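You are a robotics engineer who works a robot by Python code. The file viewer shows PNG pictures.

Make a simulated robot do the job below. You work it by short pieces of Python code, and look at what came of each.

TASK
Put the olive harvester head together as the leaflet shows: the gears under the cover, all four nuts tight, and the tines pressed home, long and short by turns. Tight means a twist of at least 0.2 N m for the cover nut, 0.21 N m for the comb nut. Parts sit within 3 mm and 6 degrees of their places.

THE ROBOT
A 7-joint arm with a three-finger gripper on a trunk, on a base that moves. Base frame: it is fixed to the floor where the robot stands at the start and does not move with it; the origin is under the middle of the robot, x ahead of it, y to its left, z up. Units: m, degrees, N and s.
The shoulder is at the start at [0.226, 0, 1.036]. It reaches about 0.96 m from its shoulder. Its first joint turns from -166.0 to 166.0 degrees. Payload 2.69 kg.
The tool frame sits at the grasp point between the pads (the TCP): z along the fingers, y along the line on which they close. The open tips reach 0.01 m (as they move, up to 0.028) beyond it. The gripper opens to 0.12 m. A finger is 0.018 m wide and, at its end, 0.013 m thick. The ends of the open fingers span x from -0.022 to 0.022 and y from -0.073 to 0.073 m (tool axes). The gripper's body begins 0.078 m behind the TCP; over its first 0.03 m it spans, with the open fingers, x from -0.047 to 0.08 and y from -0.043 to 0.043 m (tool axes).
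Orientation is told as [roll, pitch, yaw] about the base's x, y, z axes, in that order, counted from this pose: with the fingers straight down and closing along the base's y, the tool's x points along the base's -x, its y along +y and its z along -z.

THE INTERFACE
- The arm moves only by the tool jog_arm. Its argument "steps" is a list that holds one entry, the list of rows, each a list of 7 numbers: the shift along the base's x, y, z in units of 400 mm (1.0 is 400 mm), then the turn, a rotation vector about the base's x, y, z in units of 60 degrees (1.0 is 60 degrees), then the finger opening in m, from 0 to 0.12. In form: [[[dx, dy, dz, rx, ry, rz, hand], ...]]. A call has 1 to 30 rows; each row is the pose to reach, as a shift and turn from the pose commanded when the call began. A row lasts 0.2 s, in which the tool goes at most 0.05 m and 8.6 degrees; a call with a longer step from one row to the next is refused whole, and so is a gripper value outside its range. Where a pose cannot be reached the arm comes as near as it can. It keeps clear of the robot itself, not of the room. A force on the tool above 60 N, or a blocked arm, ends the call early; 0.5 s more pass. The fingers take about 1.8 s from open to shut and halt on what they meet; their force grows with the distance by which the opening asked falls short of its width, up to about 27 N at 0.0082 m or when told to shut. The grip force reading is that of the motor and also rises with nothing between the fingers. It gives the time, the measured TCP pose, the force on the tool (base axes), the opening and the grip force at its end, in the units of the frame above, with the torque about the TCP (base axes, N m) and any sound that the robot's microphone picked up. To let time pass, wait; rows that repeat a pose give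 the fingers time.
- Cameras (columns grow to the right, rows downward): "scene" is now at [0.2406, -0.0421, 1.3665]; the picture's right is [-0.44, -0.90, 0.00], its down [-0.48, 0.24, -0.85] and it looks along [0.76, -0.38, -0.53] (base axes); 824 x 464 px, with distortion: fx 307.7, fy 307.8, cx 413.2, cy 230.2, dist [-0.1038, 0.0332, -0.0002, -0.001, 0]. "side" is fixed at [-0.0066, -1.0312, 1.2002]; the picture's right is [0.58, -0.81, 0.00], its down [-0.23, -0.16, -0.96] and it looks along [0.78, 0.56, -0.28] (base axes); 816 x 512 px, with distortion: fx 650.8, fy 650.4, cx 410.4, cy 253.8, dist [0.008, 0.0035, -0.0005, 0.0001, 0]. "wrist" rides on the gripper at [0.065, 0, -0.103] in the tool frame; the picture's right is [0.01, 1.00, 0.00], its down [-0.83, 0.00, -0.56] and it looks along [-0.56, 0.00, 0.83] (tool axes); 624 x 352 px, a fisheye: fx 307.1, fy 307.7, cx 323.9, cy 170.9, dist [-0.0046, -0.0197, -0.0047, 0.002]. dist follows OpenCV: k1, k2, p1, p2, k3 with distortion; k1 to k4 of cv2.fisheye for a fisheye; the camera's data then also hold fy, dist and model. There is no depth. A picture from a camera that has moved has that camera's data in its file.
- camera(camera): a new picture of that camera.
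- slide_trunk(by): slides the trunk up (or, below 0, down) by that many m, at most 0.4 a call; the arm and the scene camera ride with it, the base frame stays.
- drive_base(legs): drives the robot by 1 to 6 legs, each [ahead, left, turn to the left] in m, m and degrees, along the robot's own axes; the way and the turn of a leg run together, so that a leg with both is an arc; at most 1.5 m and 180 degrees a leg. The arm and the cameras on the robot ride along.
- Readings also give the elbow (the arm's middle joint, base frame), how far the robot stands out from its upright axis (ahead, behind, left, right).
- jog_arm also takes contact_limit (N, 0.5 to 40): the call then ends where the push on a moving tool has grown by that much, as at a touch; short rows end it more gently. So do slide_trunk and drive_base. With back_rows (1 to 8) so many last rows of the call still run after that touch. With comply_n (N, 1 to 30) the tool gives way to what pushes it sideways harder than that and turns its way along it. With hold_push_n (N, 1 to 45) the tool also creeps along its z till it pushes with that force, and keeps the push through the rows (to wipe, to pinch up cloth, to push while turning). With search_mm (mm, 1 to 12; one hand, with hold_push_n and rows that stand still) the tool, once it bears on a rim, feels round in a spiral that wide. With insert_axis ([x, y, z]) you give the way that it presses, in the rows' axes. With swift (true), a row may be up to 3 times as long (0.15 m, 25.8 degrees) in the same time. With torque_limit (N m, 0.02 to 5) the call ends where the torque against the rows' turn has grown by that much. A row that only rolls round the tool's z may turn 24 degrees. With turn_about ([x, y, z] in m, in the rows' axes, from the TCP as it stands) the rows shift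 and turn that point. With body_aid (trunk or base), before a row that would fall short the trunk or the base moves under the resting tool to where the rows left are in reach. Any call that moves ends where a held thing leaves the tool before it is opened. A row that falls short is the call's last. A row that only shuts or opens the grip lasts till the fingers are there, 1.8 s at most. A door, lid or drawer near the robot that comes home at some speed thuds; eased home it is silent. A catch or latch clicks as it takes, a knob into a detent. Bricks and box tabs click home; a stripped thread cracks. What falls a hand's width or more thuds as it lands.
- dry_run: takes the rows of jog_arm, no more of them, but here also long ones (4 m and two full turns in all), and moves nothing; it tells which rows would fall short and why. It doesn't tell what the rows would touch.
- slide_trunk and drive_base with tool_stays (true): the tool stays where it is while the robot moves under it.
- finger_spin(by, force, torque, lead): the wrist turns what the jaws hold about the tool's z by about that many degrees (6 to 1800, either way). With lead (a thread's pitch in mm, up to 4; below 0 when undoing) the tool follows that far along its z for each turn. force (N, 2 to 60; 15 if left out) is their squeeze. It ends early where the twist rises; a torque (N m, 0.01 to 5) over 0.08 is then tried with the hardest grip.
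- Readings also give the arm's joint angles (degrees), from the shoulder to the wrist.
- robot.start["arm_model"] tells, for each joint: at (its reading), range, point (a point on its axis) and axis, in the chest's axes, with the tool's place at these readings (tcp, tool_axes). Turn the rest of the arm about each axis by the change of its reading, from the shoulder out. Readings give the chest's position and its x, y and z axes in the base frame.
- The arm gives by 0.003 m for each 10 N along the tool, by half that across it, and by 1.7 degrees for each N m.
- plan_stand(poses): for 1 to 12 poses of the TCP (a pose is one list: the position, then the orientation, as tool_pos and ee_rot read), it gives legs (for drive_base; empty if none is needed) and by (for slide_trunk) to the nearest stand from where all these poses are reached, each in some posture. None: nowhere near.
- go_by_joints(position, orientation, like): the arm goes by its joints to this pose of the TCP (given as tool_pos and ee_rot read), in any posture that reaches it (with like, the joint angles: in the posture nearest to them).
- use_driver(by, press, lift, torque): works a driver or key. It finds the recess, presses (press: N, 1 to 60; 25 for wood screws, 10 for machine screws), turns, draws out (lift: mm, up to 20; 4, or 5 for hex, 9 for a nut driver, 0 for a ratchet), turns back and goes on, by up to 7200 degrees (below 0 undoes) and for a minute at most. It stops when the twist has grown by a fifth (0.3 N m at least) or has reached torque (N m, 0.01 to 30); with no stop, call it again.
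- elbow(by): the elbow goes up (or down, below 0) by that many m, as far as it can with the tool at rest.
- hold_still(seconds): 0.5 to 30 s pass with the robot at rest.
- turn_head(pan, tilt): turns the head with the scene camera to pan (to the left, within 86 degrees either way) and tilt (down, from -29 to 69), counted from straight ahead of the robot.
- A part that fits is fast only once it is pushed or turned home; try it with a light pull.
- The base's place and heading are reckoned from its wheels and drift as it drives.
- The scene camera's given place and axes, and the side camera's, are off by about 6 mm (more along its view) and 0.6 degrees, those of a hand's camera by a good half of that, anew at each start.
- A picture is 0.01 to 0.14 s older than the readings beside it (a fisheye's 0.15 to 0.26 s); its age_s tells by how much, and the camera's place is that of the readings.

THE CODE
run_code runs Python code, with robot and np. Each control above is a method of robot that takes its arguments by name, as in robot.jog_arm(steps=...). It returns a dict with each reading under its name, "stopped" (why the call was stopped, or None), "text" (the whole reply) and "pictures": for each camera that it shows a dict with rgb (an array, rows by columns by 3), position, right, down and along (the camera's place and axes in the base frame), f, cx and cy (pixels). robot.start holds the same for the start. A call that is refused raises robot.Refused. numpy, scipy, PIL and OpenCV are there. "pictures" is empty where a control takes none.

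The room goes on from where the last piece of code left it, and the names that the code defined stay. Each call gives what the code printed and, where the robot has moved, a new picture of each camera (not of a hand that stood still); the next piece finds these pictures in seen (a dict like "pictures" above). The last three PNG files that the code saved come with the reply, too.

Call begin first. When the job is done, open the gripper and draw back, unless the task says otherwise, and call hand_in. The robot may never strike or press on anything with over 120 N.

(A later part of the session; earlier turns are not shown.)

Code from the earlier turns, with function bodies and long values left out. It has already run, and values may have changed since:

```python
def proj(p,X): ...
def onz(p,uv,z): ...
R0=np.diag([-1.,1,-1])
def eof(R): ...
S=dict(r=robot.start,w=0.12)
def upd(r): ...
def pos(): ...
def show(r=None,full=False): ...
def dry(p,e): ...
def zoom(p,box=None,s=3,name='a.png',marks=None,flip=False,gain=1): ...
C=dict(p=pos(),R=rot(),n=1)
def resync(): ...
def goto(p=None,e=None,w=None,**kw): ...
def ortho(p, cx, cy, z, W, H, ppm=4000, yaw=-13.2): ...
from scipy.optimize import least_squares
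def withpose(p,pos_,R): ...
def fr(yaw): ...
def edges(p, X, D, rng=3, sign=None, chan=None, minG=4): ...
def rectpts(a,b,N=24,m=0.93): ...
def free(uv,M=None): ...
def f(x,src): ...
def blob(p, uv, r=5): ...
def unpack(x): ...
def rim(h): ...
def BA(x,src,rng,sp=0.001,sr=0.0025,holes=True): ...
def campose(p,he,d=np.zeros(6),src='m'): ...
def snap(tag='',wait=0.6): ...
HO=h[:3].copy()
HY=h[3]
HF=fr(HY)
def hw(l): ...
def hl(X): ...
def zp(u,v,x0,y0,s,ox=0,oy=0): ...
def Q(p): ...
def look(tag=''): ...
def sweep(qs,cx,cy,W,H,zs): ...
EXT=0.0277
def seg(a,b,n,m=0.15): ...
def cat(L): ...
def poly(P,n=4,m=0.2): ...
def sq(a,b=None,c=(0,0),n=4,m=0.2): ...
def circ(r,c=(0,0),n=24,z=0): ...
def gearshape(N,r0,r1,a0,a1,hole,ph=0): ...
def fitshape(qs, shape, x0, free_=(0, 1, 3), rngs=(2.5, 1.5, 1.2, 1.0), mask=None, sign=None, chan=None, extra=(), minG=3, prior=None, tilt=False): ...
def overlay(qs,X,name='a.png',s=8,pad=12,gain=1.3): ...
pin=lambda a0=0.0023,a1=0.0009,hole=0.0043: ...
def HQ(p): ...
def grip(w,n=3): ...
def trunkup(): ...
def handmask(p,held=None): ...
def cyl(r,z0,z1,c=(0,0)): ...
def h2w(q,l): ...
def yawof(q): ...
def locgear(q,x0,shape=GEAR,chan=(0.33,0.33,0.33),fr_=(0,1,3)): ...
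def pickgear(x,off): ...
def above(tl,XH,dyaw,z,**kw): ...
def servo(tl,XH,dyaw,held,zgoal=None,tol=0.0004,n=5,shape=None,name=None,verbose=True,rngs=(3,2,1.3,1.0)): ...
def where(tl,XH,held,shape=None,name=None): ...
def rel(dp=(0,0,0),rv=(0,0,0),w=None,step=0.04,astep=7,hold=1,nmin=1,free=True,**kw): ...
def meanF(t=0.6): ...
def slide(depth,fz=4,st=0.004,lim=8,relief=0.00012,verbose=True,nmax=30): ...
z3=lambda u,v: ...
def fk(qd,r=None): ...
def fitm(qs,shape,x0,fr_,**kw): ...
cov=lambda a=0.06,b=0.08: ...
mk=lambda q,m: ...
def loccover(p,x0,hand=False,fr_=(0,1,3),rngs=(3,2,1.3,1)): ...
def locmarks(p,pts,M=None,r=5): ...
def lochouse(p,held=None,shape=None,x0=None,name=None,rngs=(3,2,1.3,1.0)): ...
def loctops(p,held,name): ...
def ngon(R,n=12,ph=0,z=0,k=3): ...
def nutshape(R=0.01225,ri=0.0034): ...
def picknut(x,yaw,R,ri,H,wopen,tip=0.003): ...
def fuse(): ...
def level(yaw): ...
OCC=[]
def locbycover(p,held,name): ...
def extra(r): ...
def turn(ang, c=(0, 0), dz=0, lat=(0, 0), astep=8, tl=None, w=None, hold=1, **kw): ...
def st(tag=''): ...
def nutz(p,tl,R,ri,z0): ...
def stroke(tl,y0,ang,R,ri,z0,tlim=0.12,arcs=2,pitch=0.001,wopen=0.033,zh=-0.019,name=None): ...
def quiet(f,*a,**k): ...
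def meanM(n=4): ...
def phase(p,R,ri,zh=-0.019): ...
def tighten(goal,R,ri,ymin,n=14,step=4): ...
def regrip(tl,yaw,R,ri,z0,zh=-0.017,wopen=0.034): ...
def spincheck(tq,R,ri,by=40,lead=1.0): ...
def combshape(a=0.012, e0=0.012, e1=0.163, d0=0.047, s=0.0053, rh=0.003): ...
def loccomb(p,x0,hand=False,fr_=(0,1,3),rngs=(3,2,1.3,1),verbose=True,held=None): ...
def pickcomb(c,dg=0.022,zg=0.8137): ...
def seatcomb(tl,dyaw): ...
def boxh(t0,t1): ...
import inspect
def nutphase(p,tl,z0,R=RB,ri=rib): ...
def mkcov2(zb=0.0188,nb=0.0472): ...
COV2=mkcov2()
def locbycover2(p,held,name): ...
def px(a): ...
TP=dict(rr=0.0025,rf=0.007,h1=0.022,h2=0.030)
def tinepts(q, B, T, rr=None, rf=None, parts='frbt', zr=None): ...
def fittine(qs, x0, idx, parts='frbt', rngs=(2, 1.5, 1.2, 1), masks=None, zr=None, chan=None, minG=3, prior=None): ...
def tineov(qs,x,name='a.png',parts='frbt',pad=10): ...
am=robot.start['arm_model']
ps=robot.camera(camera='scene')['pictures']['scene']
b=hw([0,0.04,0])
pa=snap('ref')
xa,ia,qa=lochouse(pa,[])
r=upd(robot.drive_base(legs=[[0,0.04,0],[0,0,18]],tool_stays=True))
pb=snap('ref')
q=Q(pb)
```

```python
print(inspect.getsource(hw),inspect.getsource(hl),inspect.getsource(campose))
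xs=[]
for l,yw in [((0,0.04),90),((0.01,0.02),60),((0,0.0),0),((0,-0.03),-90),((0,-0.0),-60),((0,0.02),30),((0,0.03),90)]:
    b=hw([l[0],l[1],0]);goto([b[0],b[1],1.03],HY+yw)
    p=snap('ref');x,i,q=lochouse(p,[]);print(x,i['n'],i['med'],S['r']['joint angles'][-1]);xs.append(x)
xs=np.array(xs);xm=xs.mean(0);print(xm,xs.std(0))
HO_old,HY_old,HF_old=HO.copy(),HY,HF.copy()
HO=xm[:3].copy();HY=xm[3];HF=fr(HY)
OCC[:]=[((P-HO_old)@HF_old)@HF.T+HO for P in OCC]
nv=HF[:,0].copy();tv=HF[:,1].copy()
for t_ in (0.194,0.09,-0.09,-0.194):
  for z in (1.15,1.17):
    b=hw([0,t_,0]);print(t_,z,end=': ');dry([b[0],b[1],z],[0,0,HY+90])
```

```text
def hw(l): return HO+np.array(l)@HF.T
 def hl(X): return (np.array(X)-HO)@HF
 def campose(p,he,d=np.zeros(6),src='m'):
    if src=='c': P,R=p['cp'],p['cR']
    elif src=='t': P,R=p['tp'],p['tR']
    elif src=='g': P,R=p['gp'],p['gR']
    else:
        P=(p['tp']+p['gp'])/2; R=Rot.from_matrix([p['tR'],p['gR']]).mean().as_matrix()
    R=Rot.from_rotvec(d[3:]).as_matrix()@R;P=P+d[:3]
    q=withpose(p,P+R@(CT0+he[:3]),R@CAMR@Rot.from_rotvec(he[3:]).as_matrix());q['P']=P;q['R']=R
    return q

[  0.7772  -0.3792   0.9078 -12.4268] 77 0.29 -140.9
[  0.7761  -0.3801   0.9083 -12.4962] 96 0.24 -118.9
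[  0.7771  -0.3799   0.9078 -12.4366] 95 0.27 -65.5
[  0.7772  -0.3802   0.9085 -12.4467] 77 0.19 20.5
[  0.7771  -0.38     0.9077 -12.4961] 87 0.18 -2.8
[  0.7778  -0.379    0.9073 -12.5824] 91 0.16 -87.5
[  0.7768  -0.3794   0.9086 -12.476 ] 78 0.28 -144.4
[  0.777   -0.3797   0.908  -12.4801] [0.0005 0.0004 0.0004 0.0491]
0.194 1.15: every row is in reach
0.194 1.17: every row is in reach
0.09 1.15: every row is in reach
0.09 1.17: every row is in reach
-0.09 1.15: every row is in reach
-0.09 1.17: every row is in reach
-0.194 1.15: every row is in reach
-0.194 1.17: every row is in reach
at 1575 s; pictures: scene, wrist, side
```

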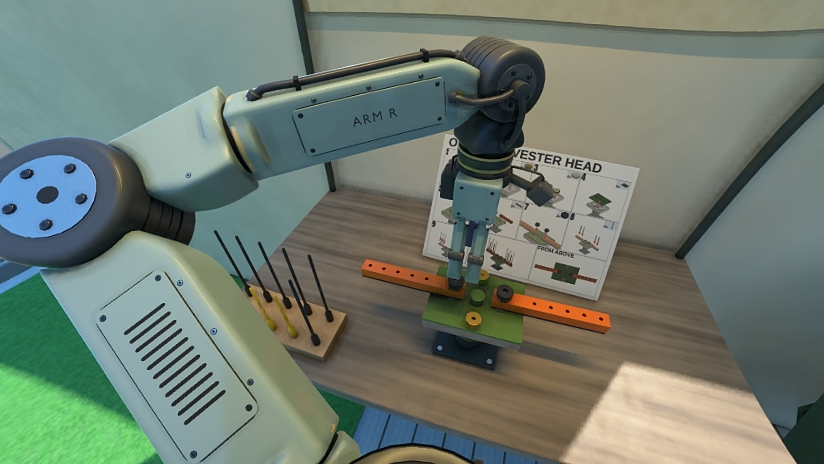

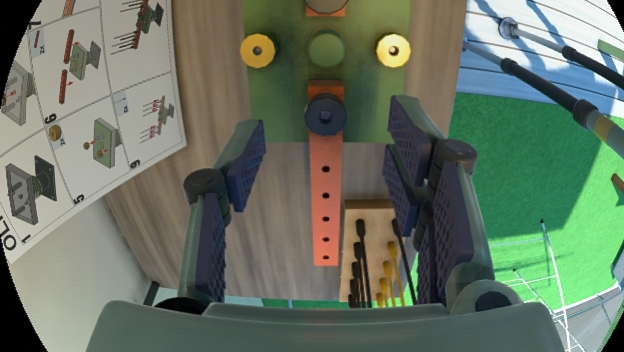

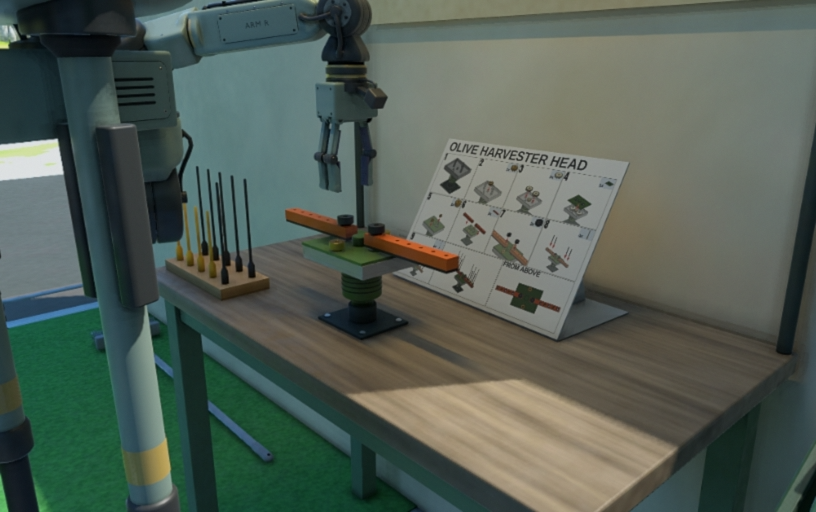

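```python
ZR=0.802;LS=0.1275;LL=0.1875;XO=-0.0065
TP.update(rr=0.0025,rf=0.0065)
def rackpos(row,k): 
    b=hw([(-0.1085,-0.0535)[row],0.2743+0.05*k,0]);b[2]=ZR;return b
def fitvert(qs,B0,L,idx=(0,1),masks=None,rngs=(3,2,1.3,1),parts='frbt',chan=None,zr=None):
    # upright tine in the camera's frame of reference
    B=np.array(B0,float);idx=list(idx)
    for rng in rngs:
        obs=[]
        for j,q in enumerate(qs):
            X,D,K=tinepts(q,B,B+[0,0,L],parts=parts,zr=zr or (0.06,L-0.003));m,n,ok=edges(q,X,D,rng,None,chan,3)
            if masks is not None: ok&=free(m,masks[j])
            obs.append((m,n,ok))
        def f(v):
            y=B.copy();y[idx]=v
            return np.concatenate([((proj(q,tinepts(q,y,y+[0,0,L],parts=parts,zr=zr or (0.06,L-0.003))[0])-m)*n).sum(1)[ok] for q,(m,n,ok) in zip(qs,obs)]+[(v-np.array(B0)[idx])*20])
        s=least_squares(f,B[idx],loss='soft_l1',f_scale=0.3,x_scale=0.001);B[idx]=s.x
    return B,dict(n=[sum(int((ok&(K==k)).sum()) for (m,n,ok) in obs) for k in range(4)],med=float(np.median(abs(s.fun)).round(2)))
def tx(B,L): return np.r_[B,B+[0,0,L],TP['rr'],TP['rf']]
B=rackpos(0,2)
b=hw([0,0.2,0]);goto([b[0],b[1],1.05],HY+30,w=0.03)
g=B-fr(HY)@[XO,0.0005,0];show(goto([g[0],g[1],1.05],HY));print(S['r']['elbow'])
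dry([g[0],g[1],0.922],[0,0,HY])
show(goto([g[0],g[1],0.975],HY,step=0.015,contact_limit=4));print(S['r']['elbow'])
p=snap('tine');q=Q(p)
for ch in (None,(0,0,1),(0.5,0.5,-1)):
    for idx in ((0,1),(0,1,2)):
        B1,i=fitvert([q],B,LS,idx,[handmask(p)],chan=ch);print(ch,(B1-B)@HF*1000,i)
tineov([q],tx(B1,LS),pad=25)
```

```text
t 1579.4 pos [0.7541, 0.0087, 1.0499] rot [-0.1, -0.2, -12.5] F [0.7, 0.2, 0.5] M [0.02, 0.04, 0.01] w 0.0296 g 0.1 stop None q [-94.1, 108.9, 66.5, 101.7, -114.4, -107.5, 2.5]
   > joints allow a turn about the tool's z of: [170.0, -20.0]
[0.4179, 0.0379, 1.1633]
every row is in reach
t 1583.6 pos [0.7573, 0.0066, 0.9759] rot [0.0, -0.1, -12.5] F [0.4, -0.1, 0.6] M [-0.03, 0.04, 0.0] w 0.0296 g 0.1 stop None q [-95.4, 103.4, 72.6, 108.9, -108.6, -101.4, 0.4]
   > joints allow a turn about the tool's z of: [170.0, -70.0]
[0.4061, 0.0496, 1.1238]
None [-0.3836  0.544   0.    ] {'n': [10, 34, 9, 5], 'med': 0.23}
None [-1.4525  0.4994  3.303 ] {'n': [10, 34, 9, 5], 'med': 0.13}
(0, 0, 1) [-0.2841  0.5359  0.    ] {'n': [10, 34, 8, 5], 'med': 0.24}
(0, 0, 1) [-1.2577  0.5121  3.0646] {'n': [10, 34, 8, 4], 'med': 0.16}
(0.5, 0.5, -1) [0.0526 0.6391 0.    ] {'n': [10, 34, 9, 5], 'med': 0.2}
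(0.5, 0.5, -1) [ 2.0762  0.7289 -5.3195] {'n': [10, 34, 9, 5], 'med': 0.23}
at 1584 s; pictures: scene, wrist, side, a.png
```

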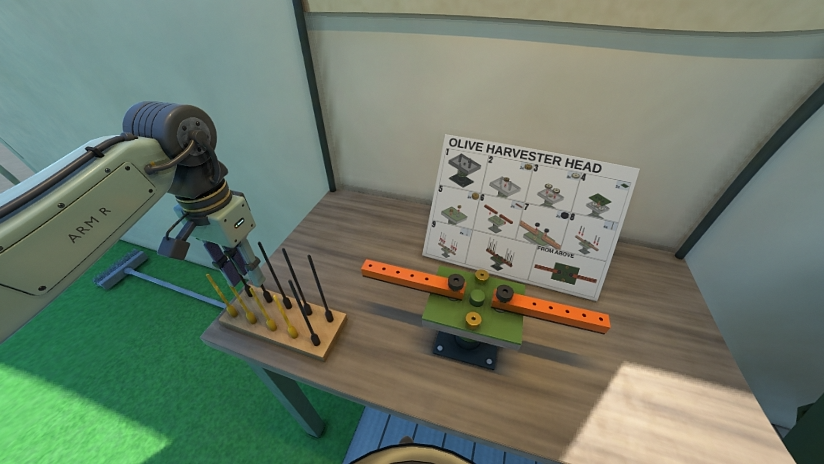

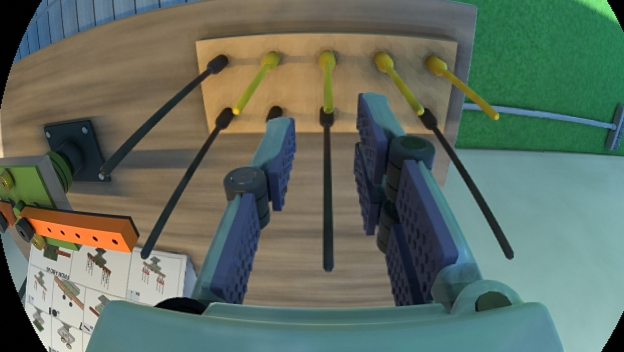

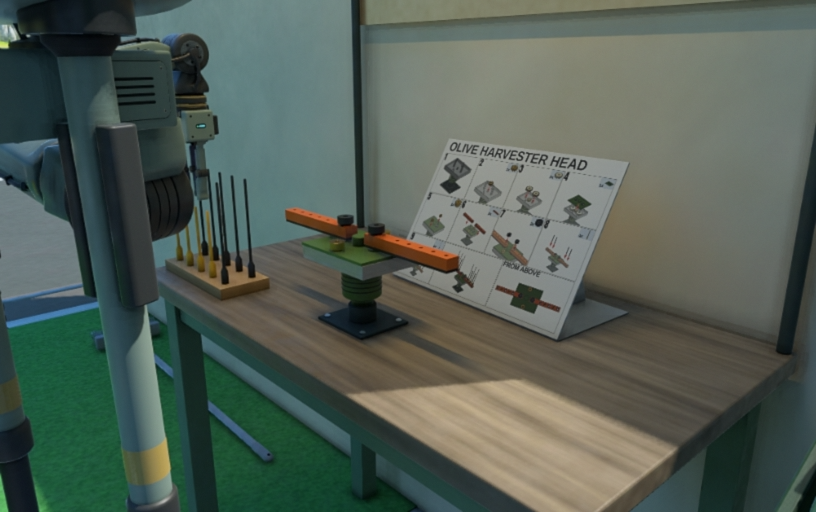

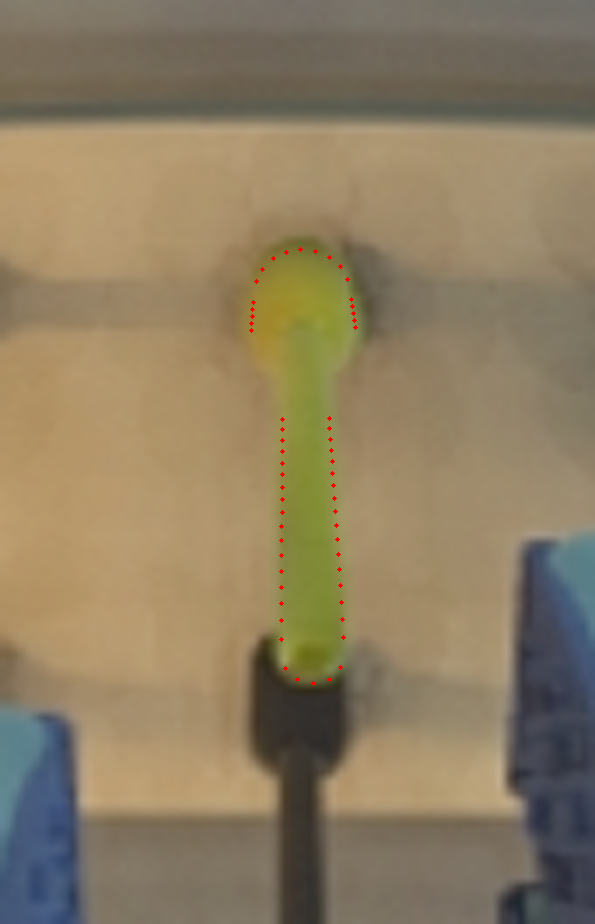

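```python
def servotine(B,L,zg,yaw,n=5,tol=0.0006,yo=0.0003,verbose=True):
    for k in range(n):
        p=snap('tine');q=Q(p)
        B1,i=fitvert([q],B,L,(0,1),[handmask(p)])
        e=B1-h2w(q,[XO,yo,0]);e[2]=zg-q['P'][2]
        if verbose: print('err',(e@fr(yaw)*1000).round(2),'tine',((B1-B)@HF*1000).round(1),i,eof(q['R']).round(2))
        if (np.hypot(*e[:2])<tol and abs(e[2])<0.002) or k==n-1: break
        if abs(e[2])<0.0015: e[2]=0
        rel(e*0.7,step=0.005)
    return p,q,B1
show(goto([g[0],g[1],0.923],HY,step=0.01,contact_limit=3));print(S['r']['elbow'])
grip(0.016)
p,q,B1=servotine(B,LS,0.923,HY)
tineov([q],tx(B1,LS),pad=45)
```

```text
t 1586.6 pos [0.7579, 0.0078, 0.923] rot [0.0, -0.1, -12.4] F [0.0, -0.3, -0.9] M [0.0, -0.02, 0.03] w 0.0296 g 0.1 stop None q [-95.9, 99.3, 77.5, 112.3, -103.3, -97.7, -0.5]
   > joints allow a turn about the tool's z of: [170.0, -120.0]
[0.4022, 0.0542, 1.0996]
err [-1.1   0.36 -0.18] tine [-1.1  0.8  0. ] {'n': [10, 34, 9, 5], 'med': 0.43} [  0.05  -0.16 -12.47]
err [-0.63  0.62  1.09] tine [-1.2  0.6  0. ] {'n': [10, 34, 9, 5], 'med': 0.37} [  0.04  -0.15 -12.51]
err [-0.63  0.63  1.04] tine [-1.2  0.7  0. ] {'n': [10, 34, 9, 5], 'med': 0.38} [  0.04  -0.15 -12.51]
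err [-0.32 -0.41  0.77] tine [-1.1 -0.   0. ] {'n': [10, 33, 9, 5], 'med': 0.29} [  0.07  -0.12 -12.48]
at 1592 s; pictures: scene, wrist, side, a.png
```

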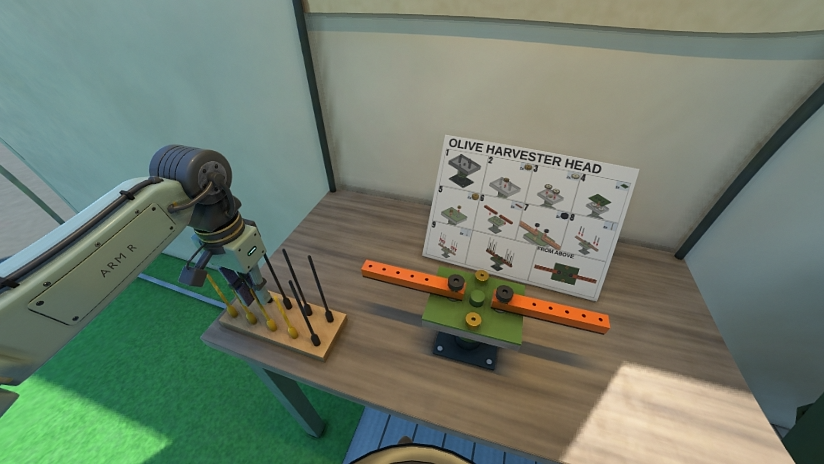

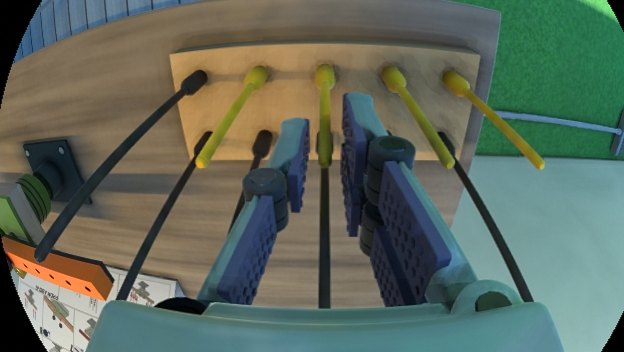

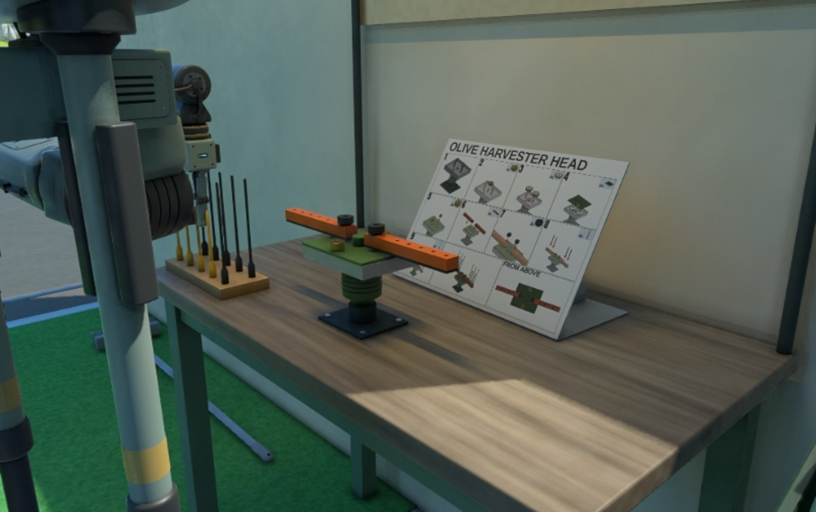

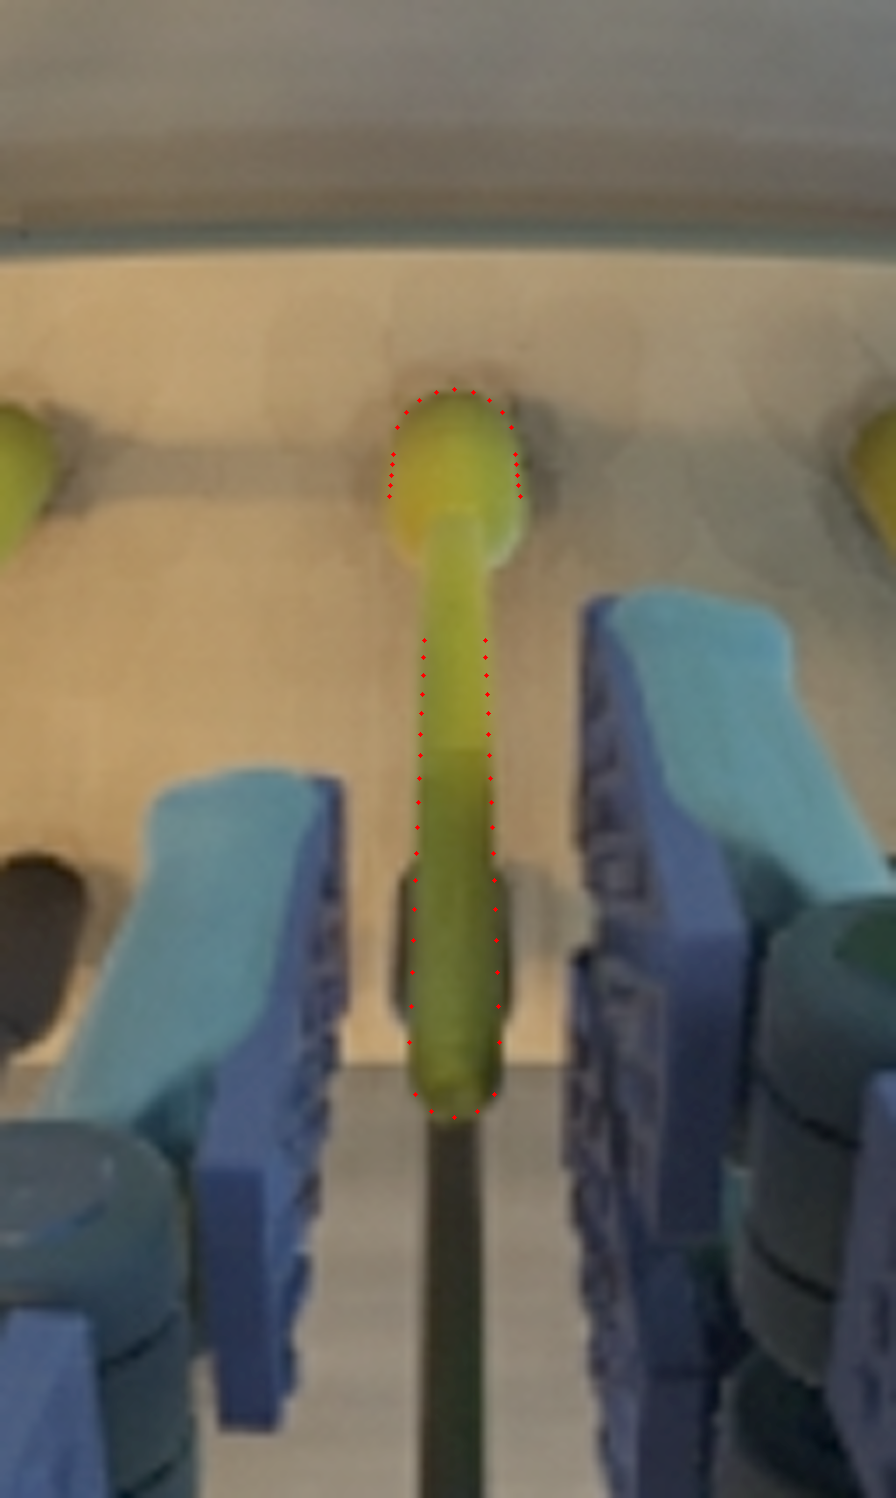

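```python
def padpts(w,z1=0.02):
    P=[]
    for y,xs in((-w/2,(-0.009,0.009)),(w/2,(-0.022,-0.004,0.004,0.022))):
        for x_ in xs:
            for z_ in (-EXT,z1): P.append((x_,y,z_))
    return np.array(P)
h=HQ(p);zoom(h,(280,80,380,250),9,'a.png',marks=proj(h,padpts(p['w'])),gain=1.6)
```

```text
at 1592 s; pictures: a.png
```

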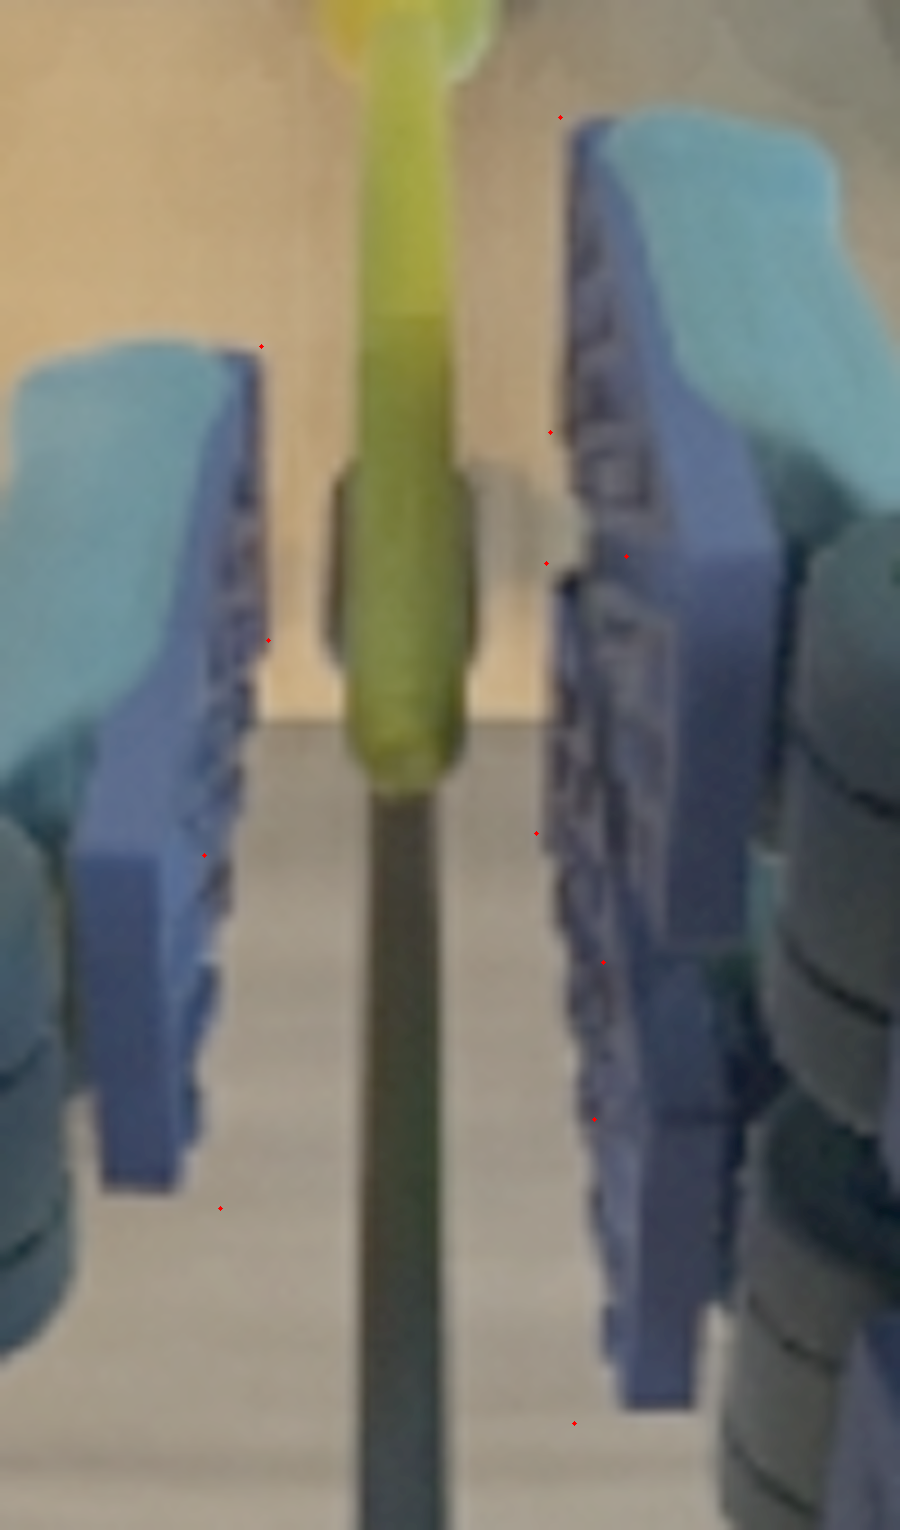

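```python
z0=q['P'][2];Bh=(B1-q['P'])@q['R']@R0 if False else None
show(grip(0.0,3));F=meanF();print(F,S['r']['moment'])
p=snap('tine');h=HQ(p)
x0=np.r_[XO,0.0003,ZR-z0,XO,0.0003,ZR-z0+LS,0.0025,0.0065]
x,i=fittine([h],x0,(0,1,3,4),rngs=(3,2,1.3,1));print(x*1000,i)
r=rel((0,0,0.005),step=0.002,contact_limit=10,free=False);print(meanF(),r['stopped'],S['r']['width'])
zoom(h,(280,50,380,250),7,'a.png',marks=proj(h,tinepts(h,x[:3],x[3:6])[0]),gain=1.6)
```

```text
t 1592.8 pos [0.7575, 0.0072, 0.9227] rot [0.0, -0.1, -12.4] F [-0.1, 0.3, 0.2] M [-0.02, 0.03, 0.0] w 0.0057 g 25.8 stop None q [-96.1, 99.2, 77.5, 112.3, -103.3, -97.7, -0.3]
   > mean force: [-0.18, -0.03, 0.08]
   > joints allow a turn about the tool's z of: [170.0, -120.0]
[-0.2  -0.22  0.35] [0.0, 0.0, 0.04]
[  -7.1209   -0.1805 -120.2292   -6.7672    0.29      7.2708    2.5       6.5   ] {'n': [10, 34, 9, 5], 'med': 0.28}
[-0.23 -0.3  -0.42] None 0.0057
at 1596 s; pictures: scene, wrist, side, a.png
```

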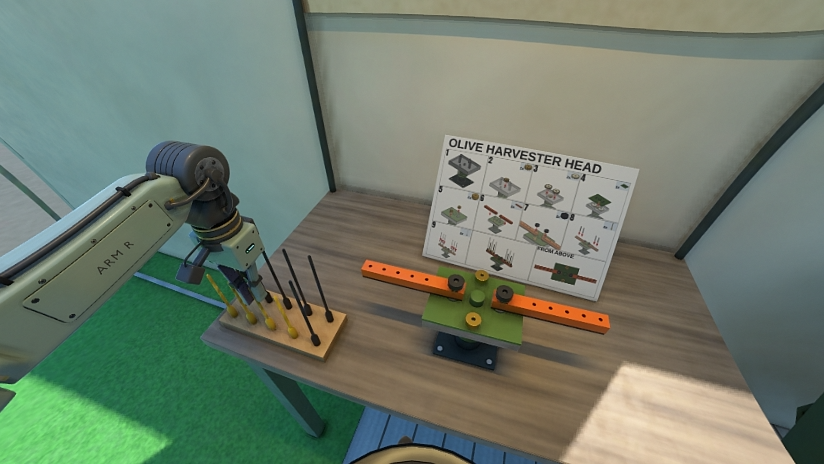

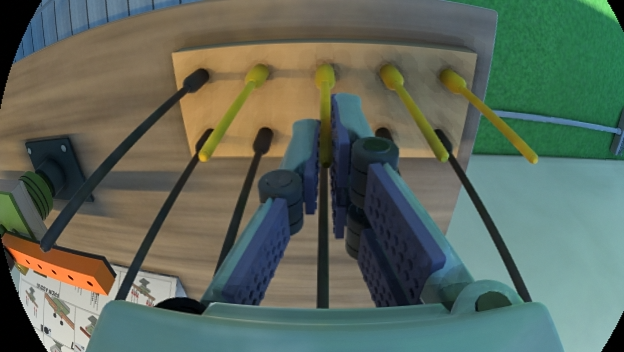

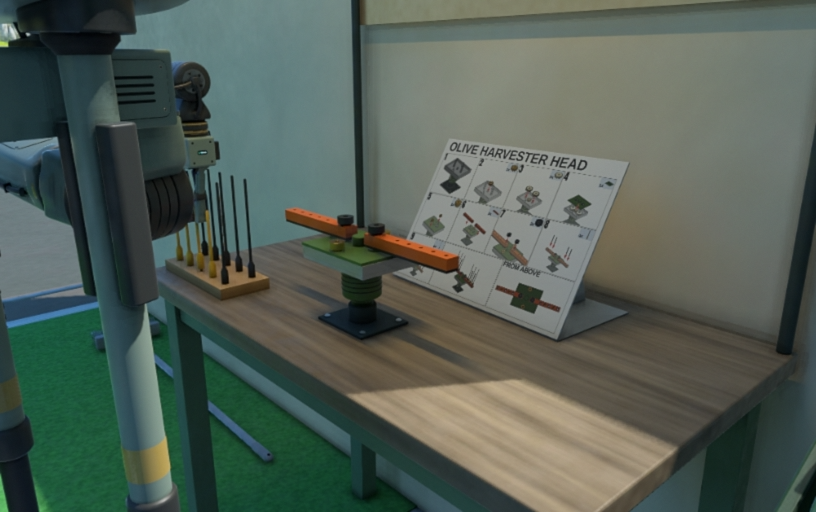

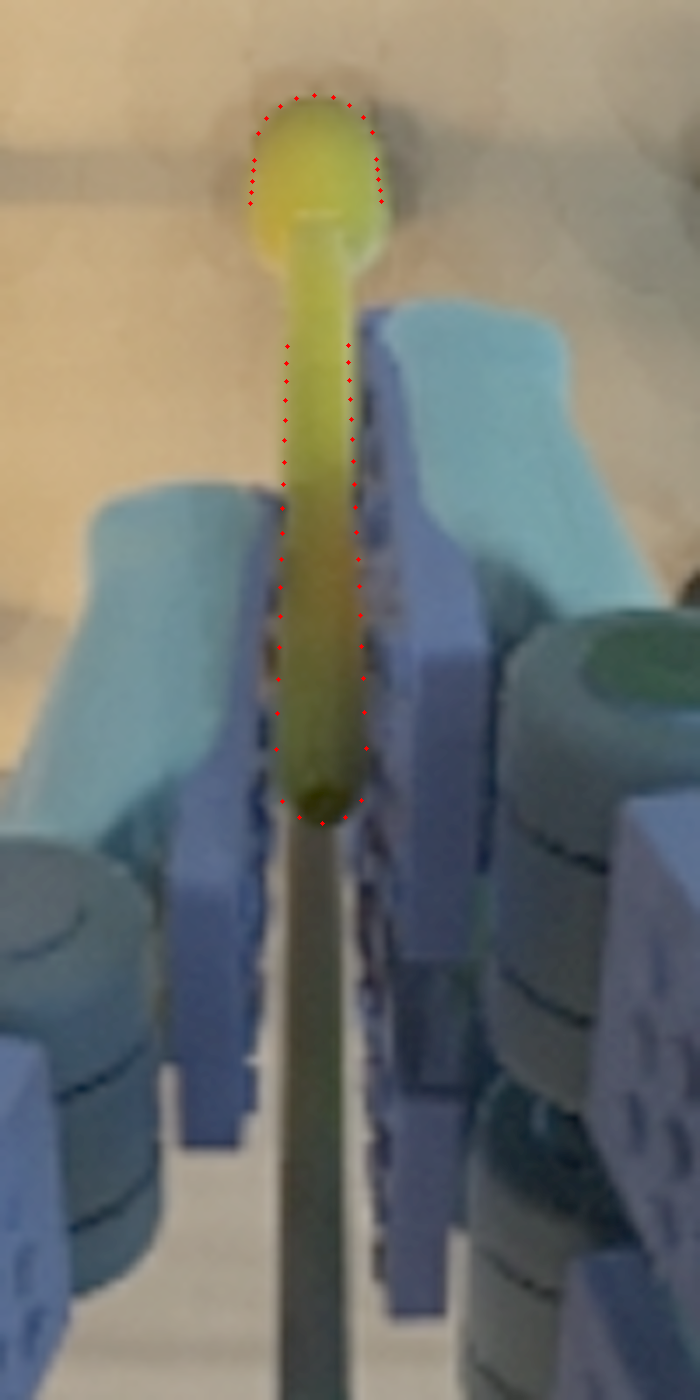

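```python
XT=x.copy()
r=rel((0,0,0.04),step=0.004,contact_limit=8);print(meanF(),r['stopped'],S['r']['width'])
p=snap('tine');h=HQ(p)
x,i=fittine([h],XT,(0,1,3,4),rngs=(4,3,2,1.3,1));print(x*1000,i)
zoom(h,(290,30,360,130),12,'a.png',gain=1.3)
ps=robot.camera(camera='side')['pictures']['side'];zoom(ps,(160,160,280,300),8,'b.png',gain=1.5)
ps=robot.camera(camera='scene')['pictures']['scene'];zoom(ps,(200,240,340,360),9,'c.png',gain=1.5)
```

```text
[ 0.03 -0.25  0.17] None 0.0057
[  -7.1006   -0.1979 -120.2292   -6.6749    0.2773    7.2708    2.5       6.5   ] {'n': [10, 34, 9, 5], 'med': 0.23}
at 1599 s; pictures: scene, wrist, side, a.png, b.png, c.png
```

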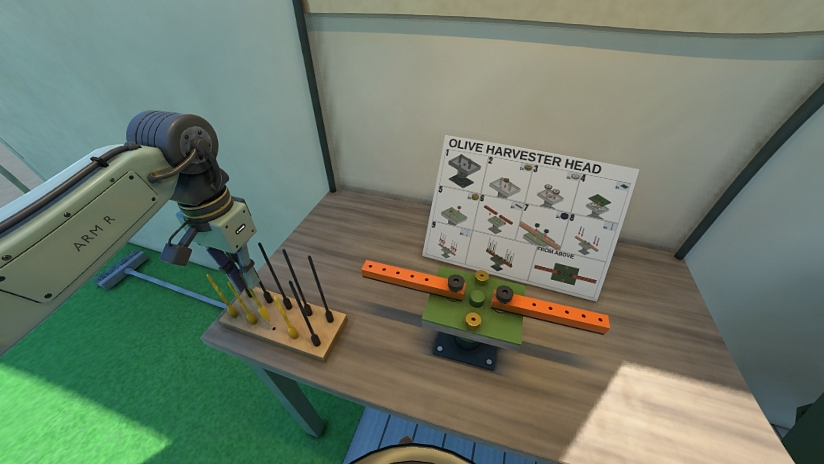

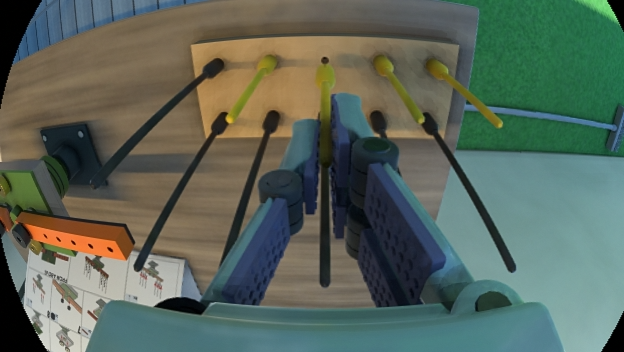

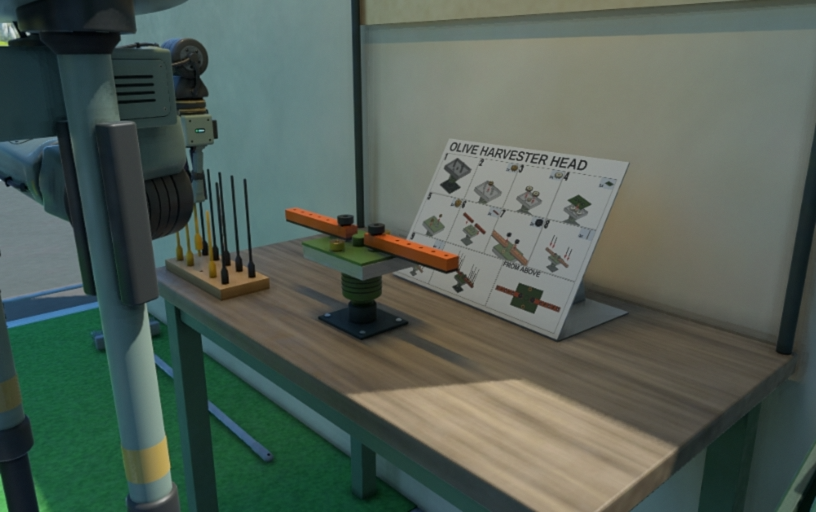

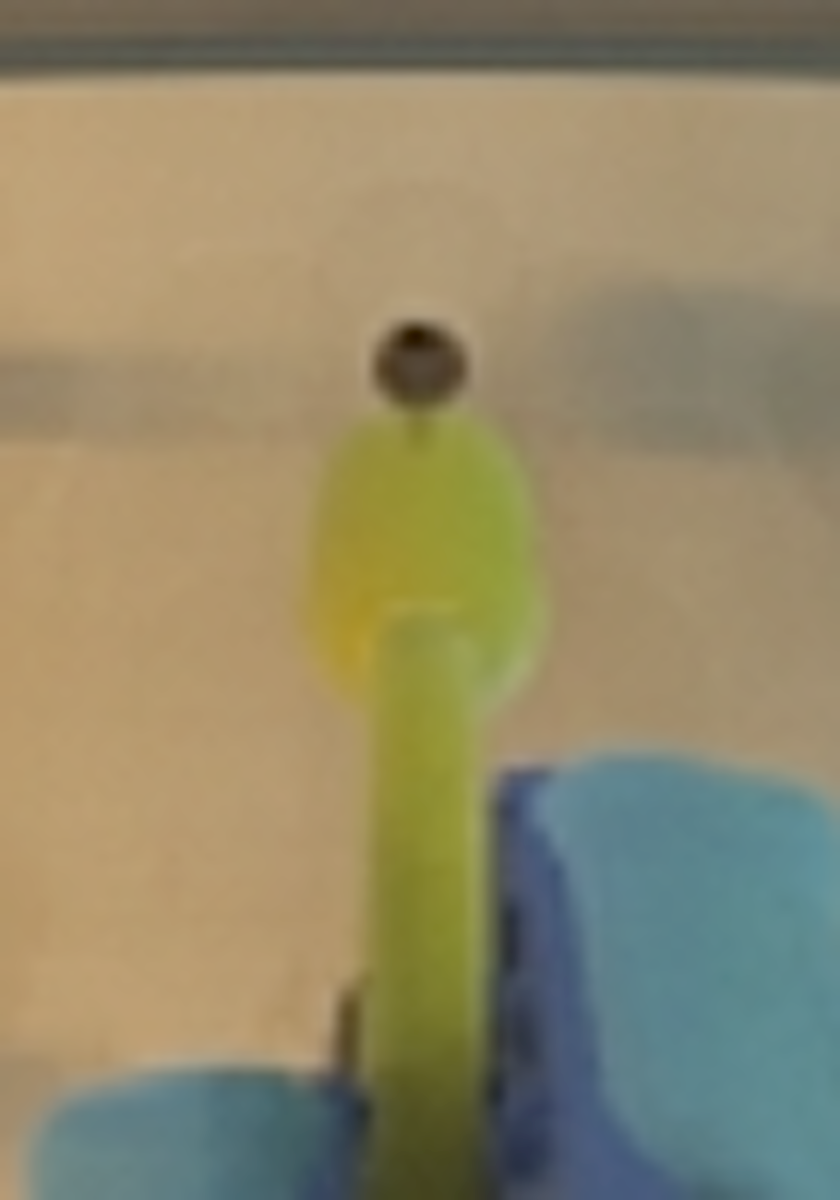

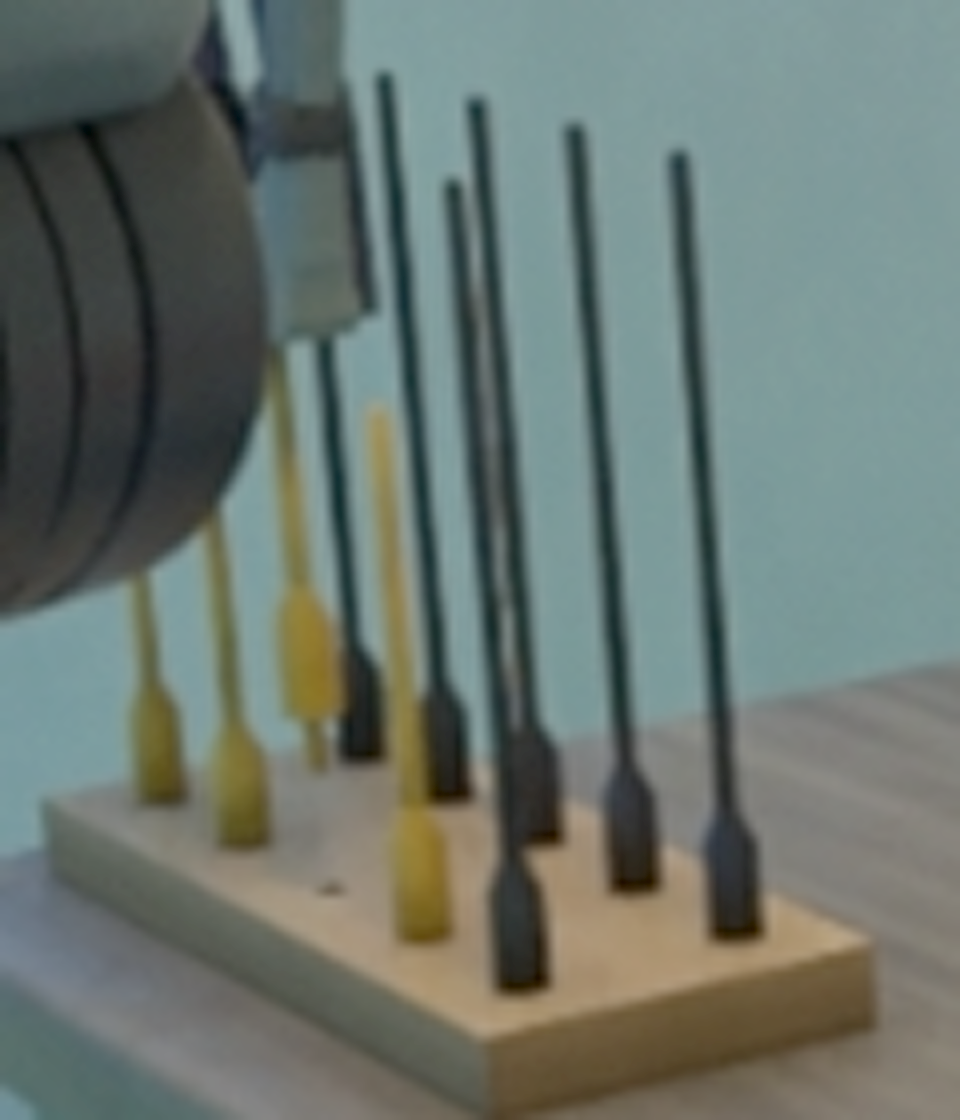

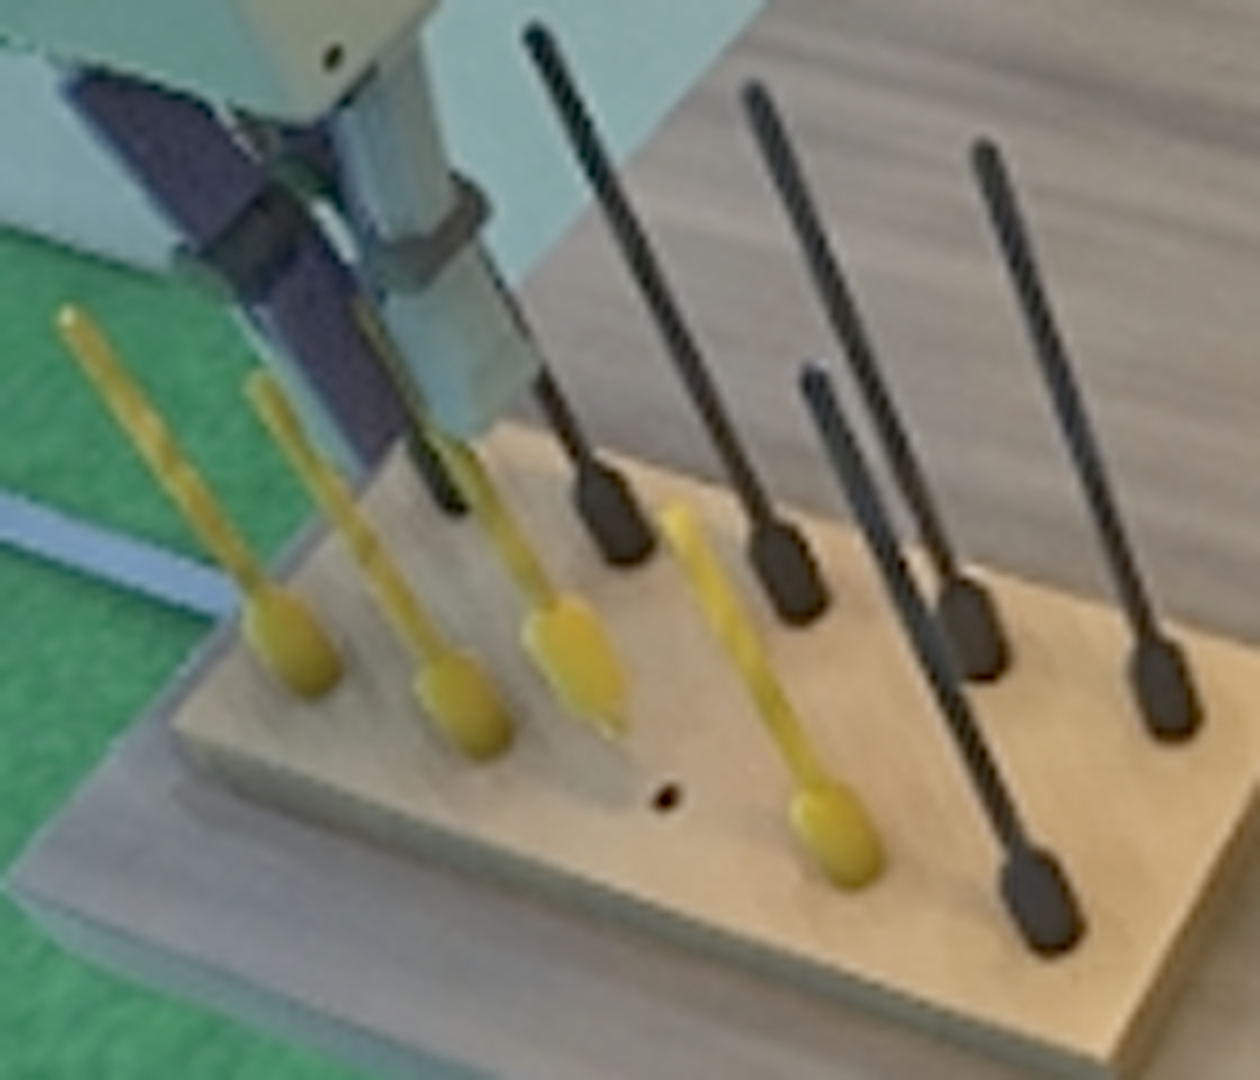

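```python
q=Q(p);uv=proj(q,B1);
def blobd(p,uv,r=5,ch=0):
    return blob(p,uv,r)
m=blob(q,uv,r=4);print('rack hole vs tine fit (mm)',(onz(q,m,ZR)-B1)@HF*1000, 'vs held foot now',(onz(q,m,ZR)-h2w(q,x[:3]))@HF*1000)
PL=0.015
def tip_h(XT): a=XT[3:6]-XT[:3];return XT[:3]-a/np.linalg.norm(a)*PL
def tcpfor(l,ztip,XT,yaw):
    t=hw([l[0],l[1],0]);t[2]=ztip;return t-fr(yaw)@tip_h(XT)
def pathrows(pts,step=0.03):
    rows=[];cur=C['p'].copy()
    for P in pts:
        n=max(1,int(np.ceil(np.linalg.norm(P-cur)/step)))
        for i in range(1,n+1): rows.append([float(v) for v in list((cur+(P-cur)*i/n-C['p'])/0.4)+[0,0,0,S['w']]])
        cur=P
    return rows
def drypath(pts):
    t=robot.dry_run(steps=[pathrows(pts,0.05)[:30]])['text'];print(t);return 'every row' in t
ZC=HO[2]+0.0308
pts=[tcpfor((-0.145,0.374),0.87,XT,HY),tcpfor((-0.145,0.225),0.93,XT,HY),tcpfor((-0.065,0.17),0.97,XT,HY),tcpfor((-0.065,-0.168),0.97,XT,HY),tcpfor((0,-0.168),0.965,XT,HY)]
if drypath(pts):
    for P in pts:
        r=goto(P,HY,step=0.025);print(hl(pos()),r['elbow'],r['stopped'],extra(r))
        if r['stopped']: break
p=snap('tine');zoom(p,None,3,'a.png')
```

```text
rack hole vs tine fit (mm) [0.2929 0.6325 0.    ] vs held foot now [  1.7122  -0.0162 -45.2676]
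every row is in reach
[-0.1376  0.3743  0.0969] [0.3723, 0.0334, 1.1548] None []
[-0.1387  0.2257  0.1572] [0.3794, 0.026, 1.184] None []
[-0.0574  0.1691  0.1963] [0.4986, 0.0127, 1.2042] None []
[-0.0566 -0.1676  0.1956] [0.7283, -0.1923, 1.2265] None []
[ 0.0079 -0.1694  0.1894] [0.74, -0.204, 1.2104] None []
at 1609 s; pictures: scene, wrist, side, a.png
```

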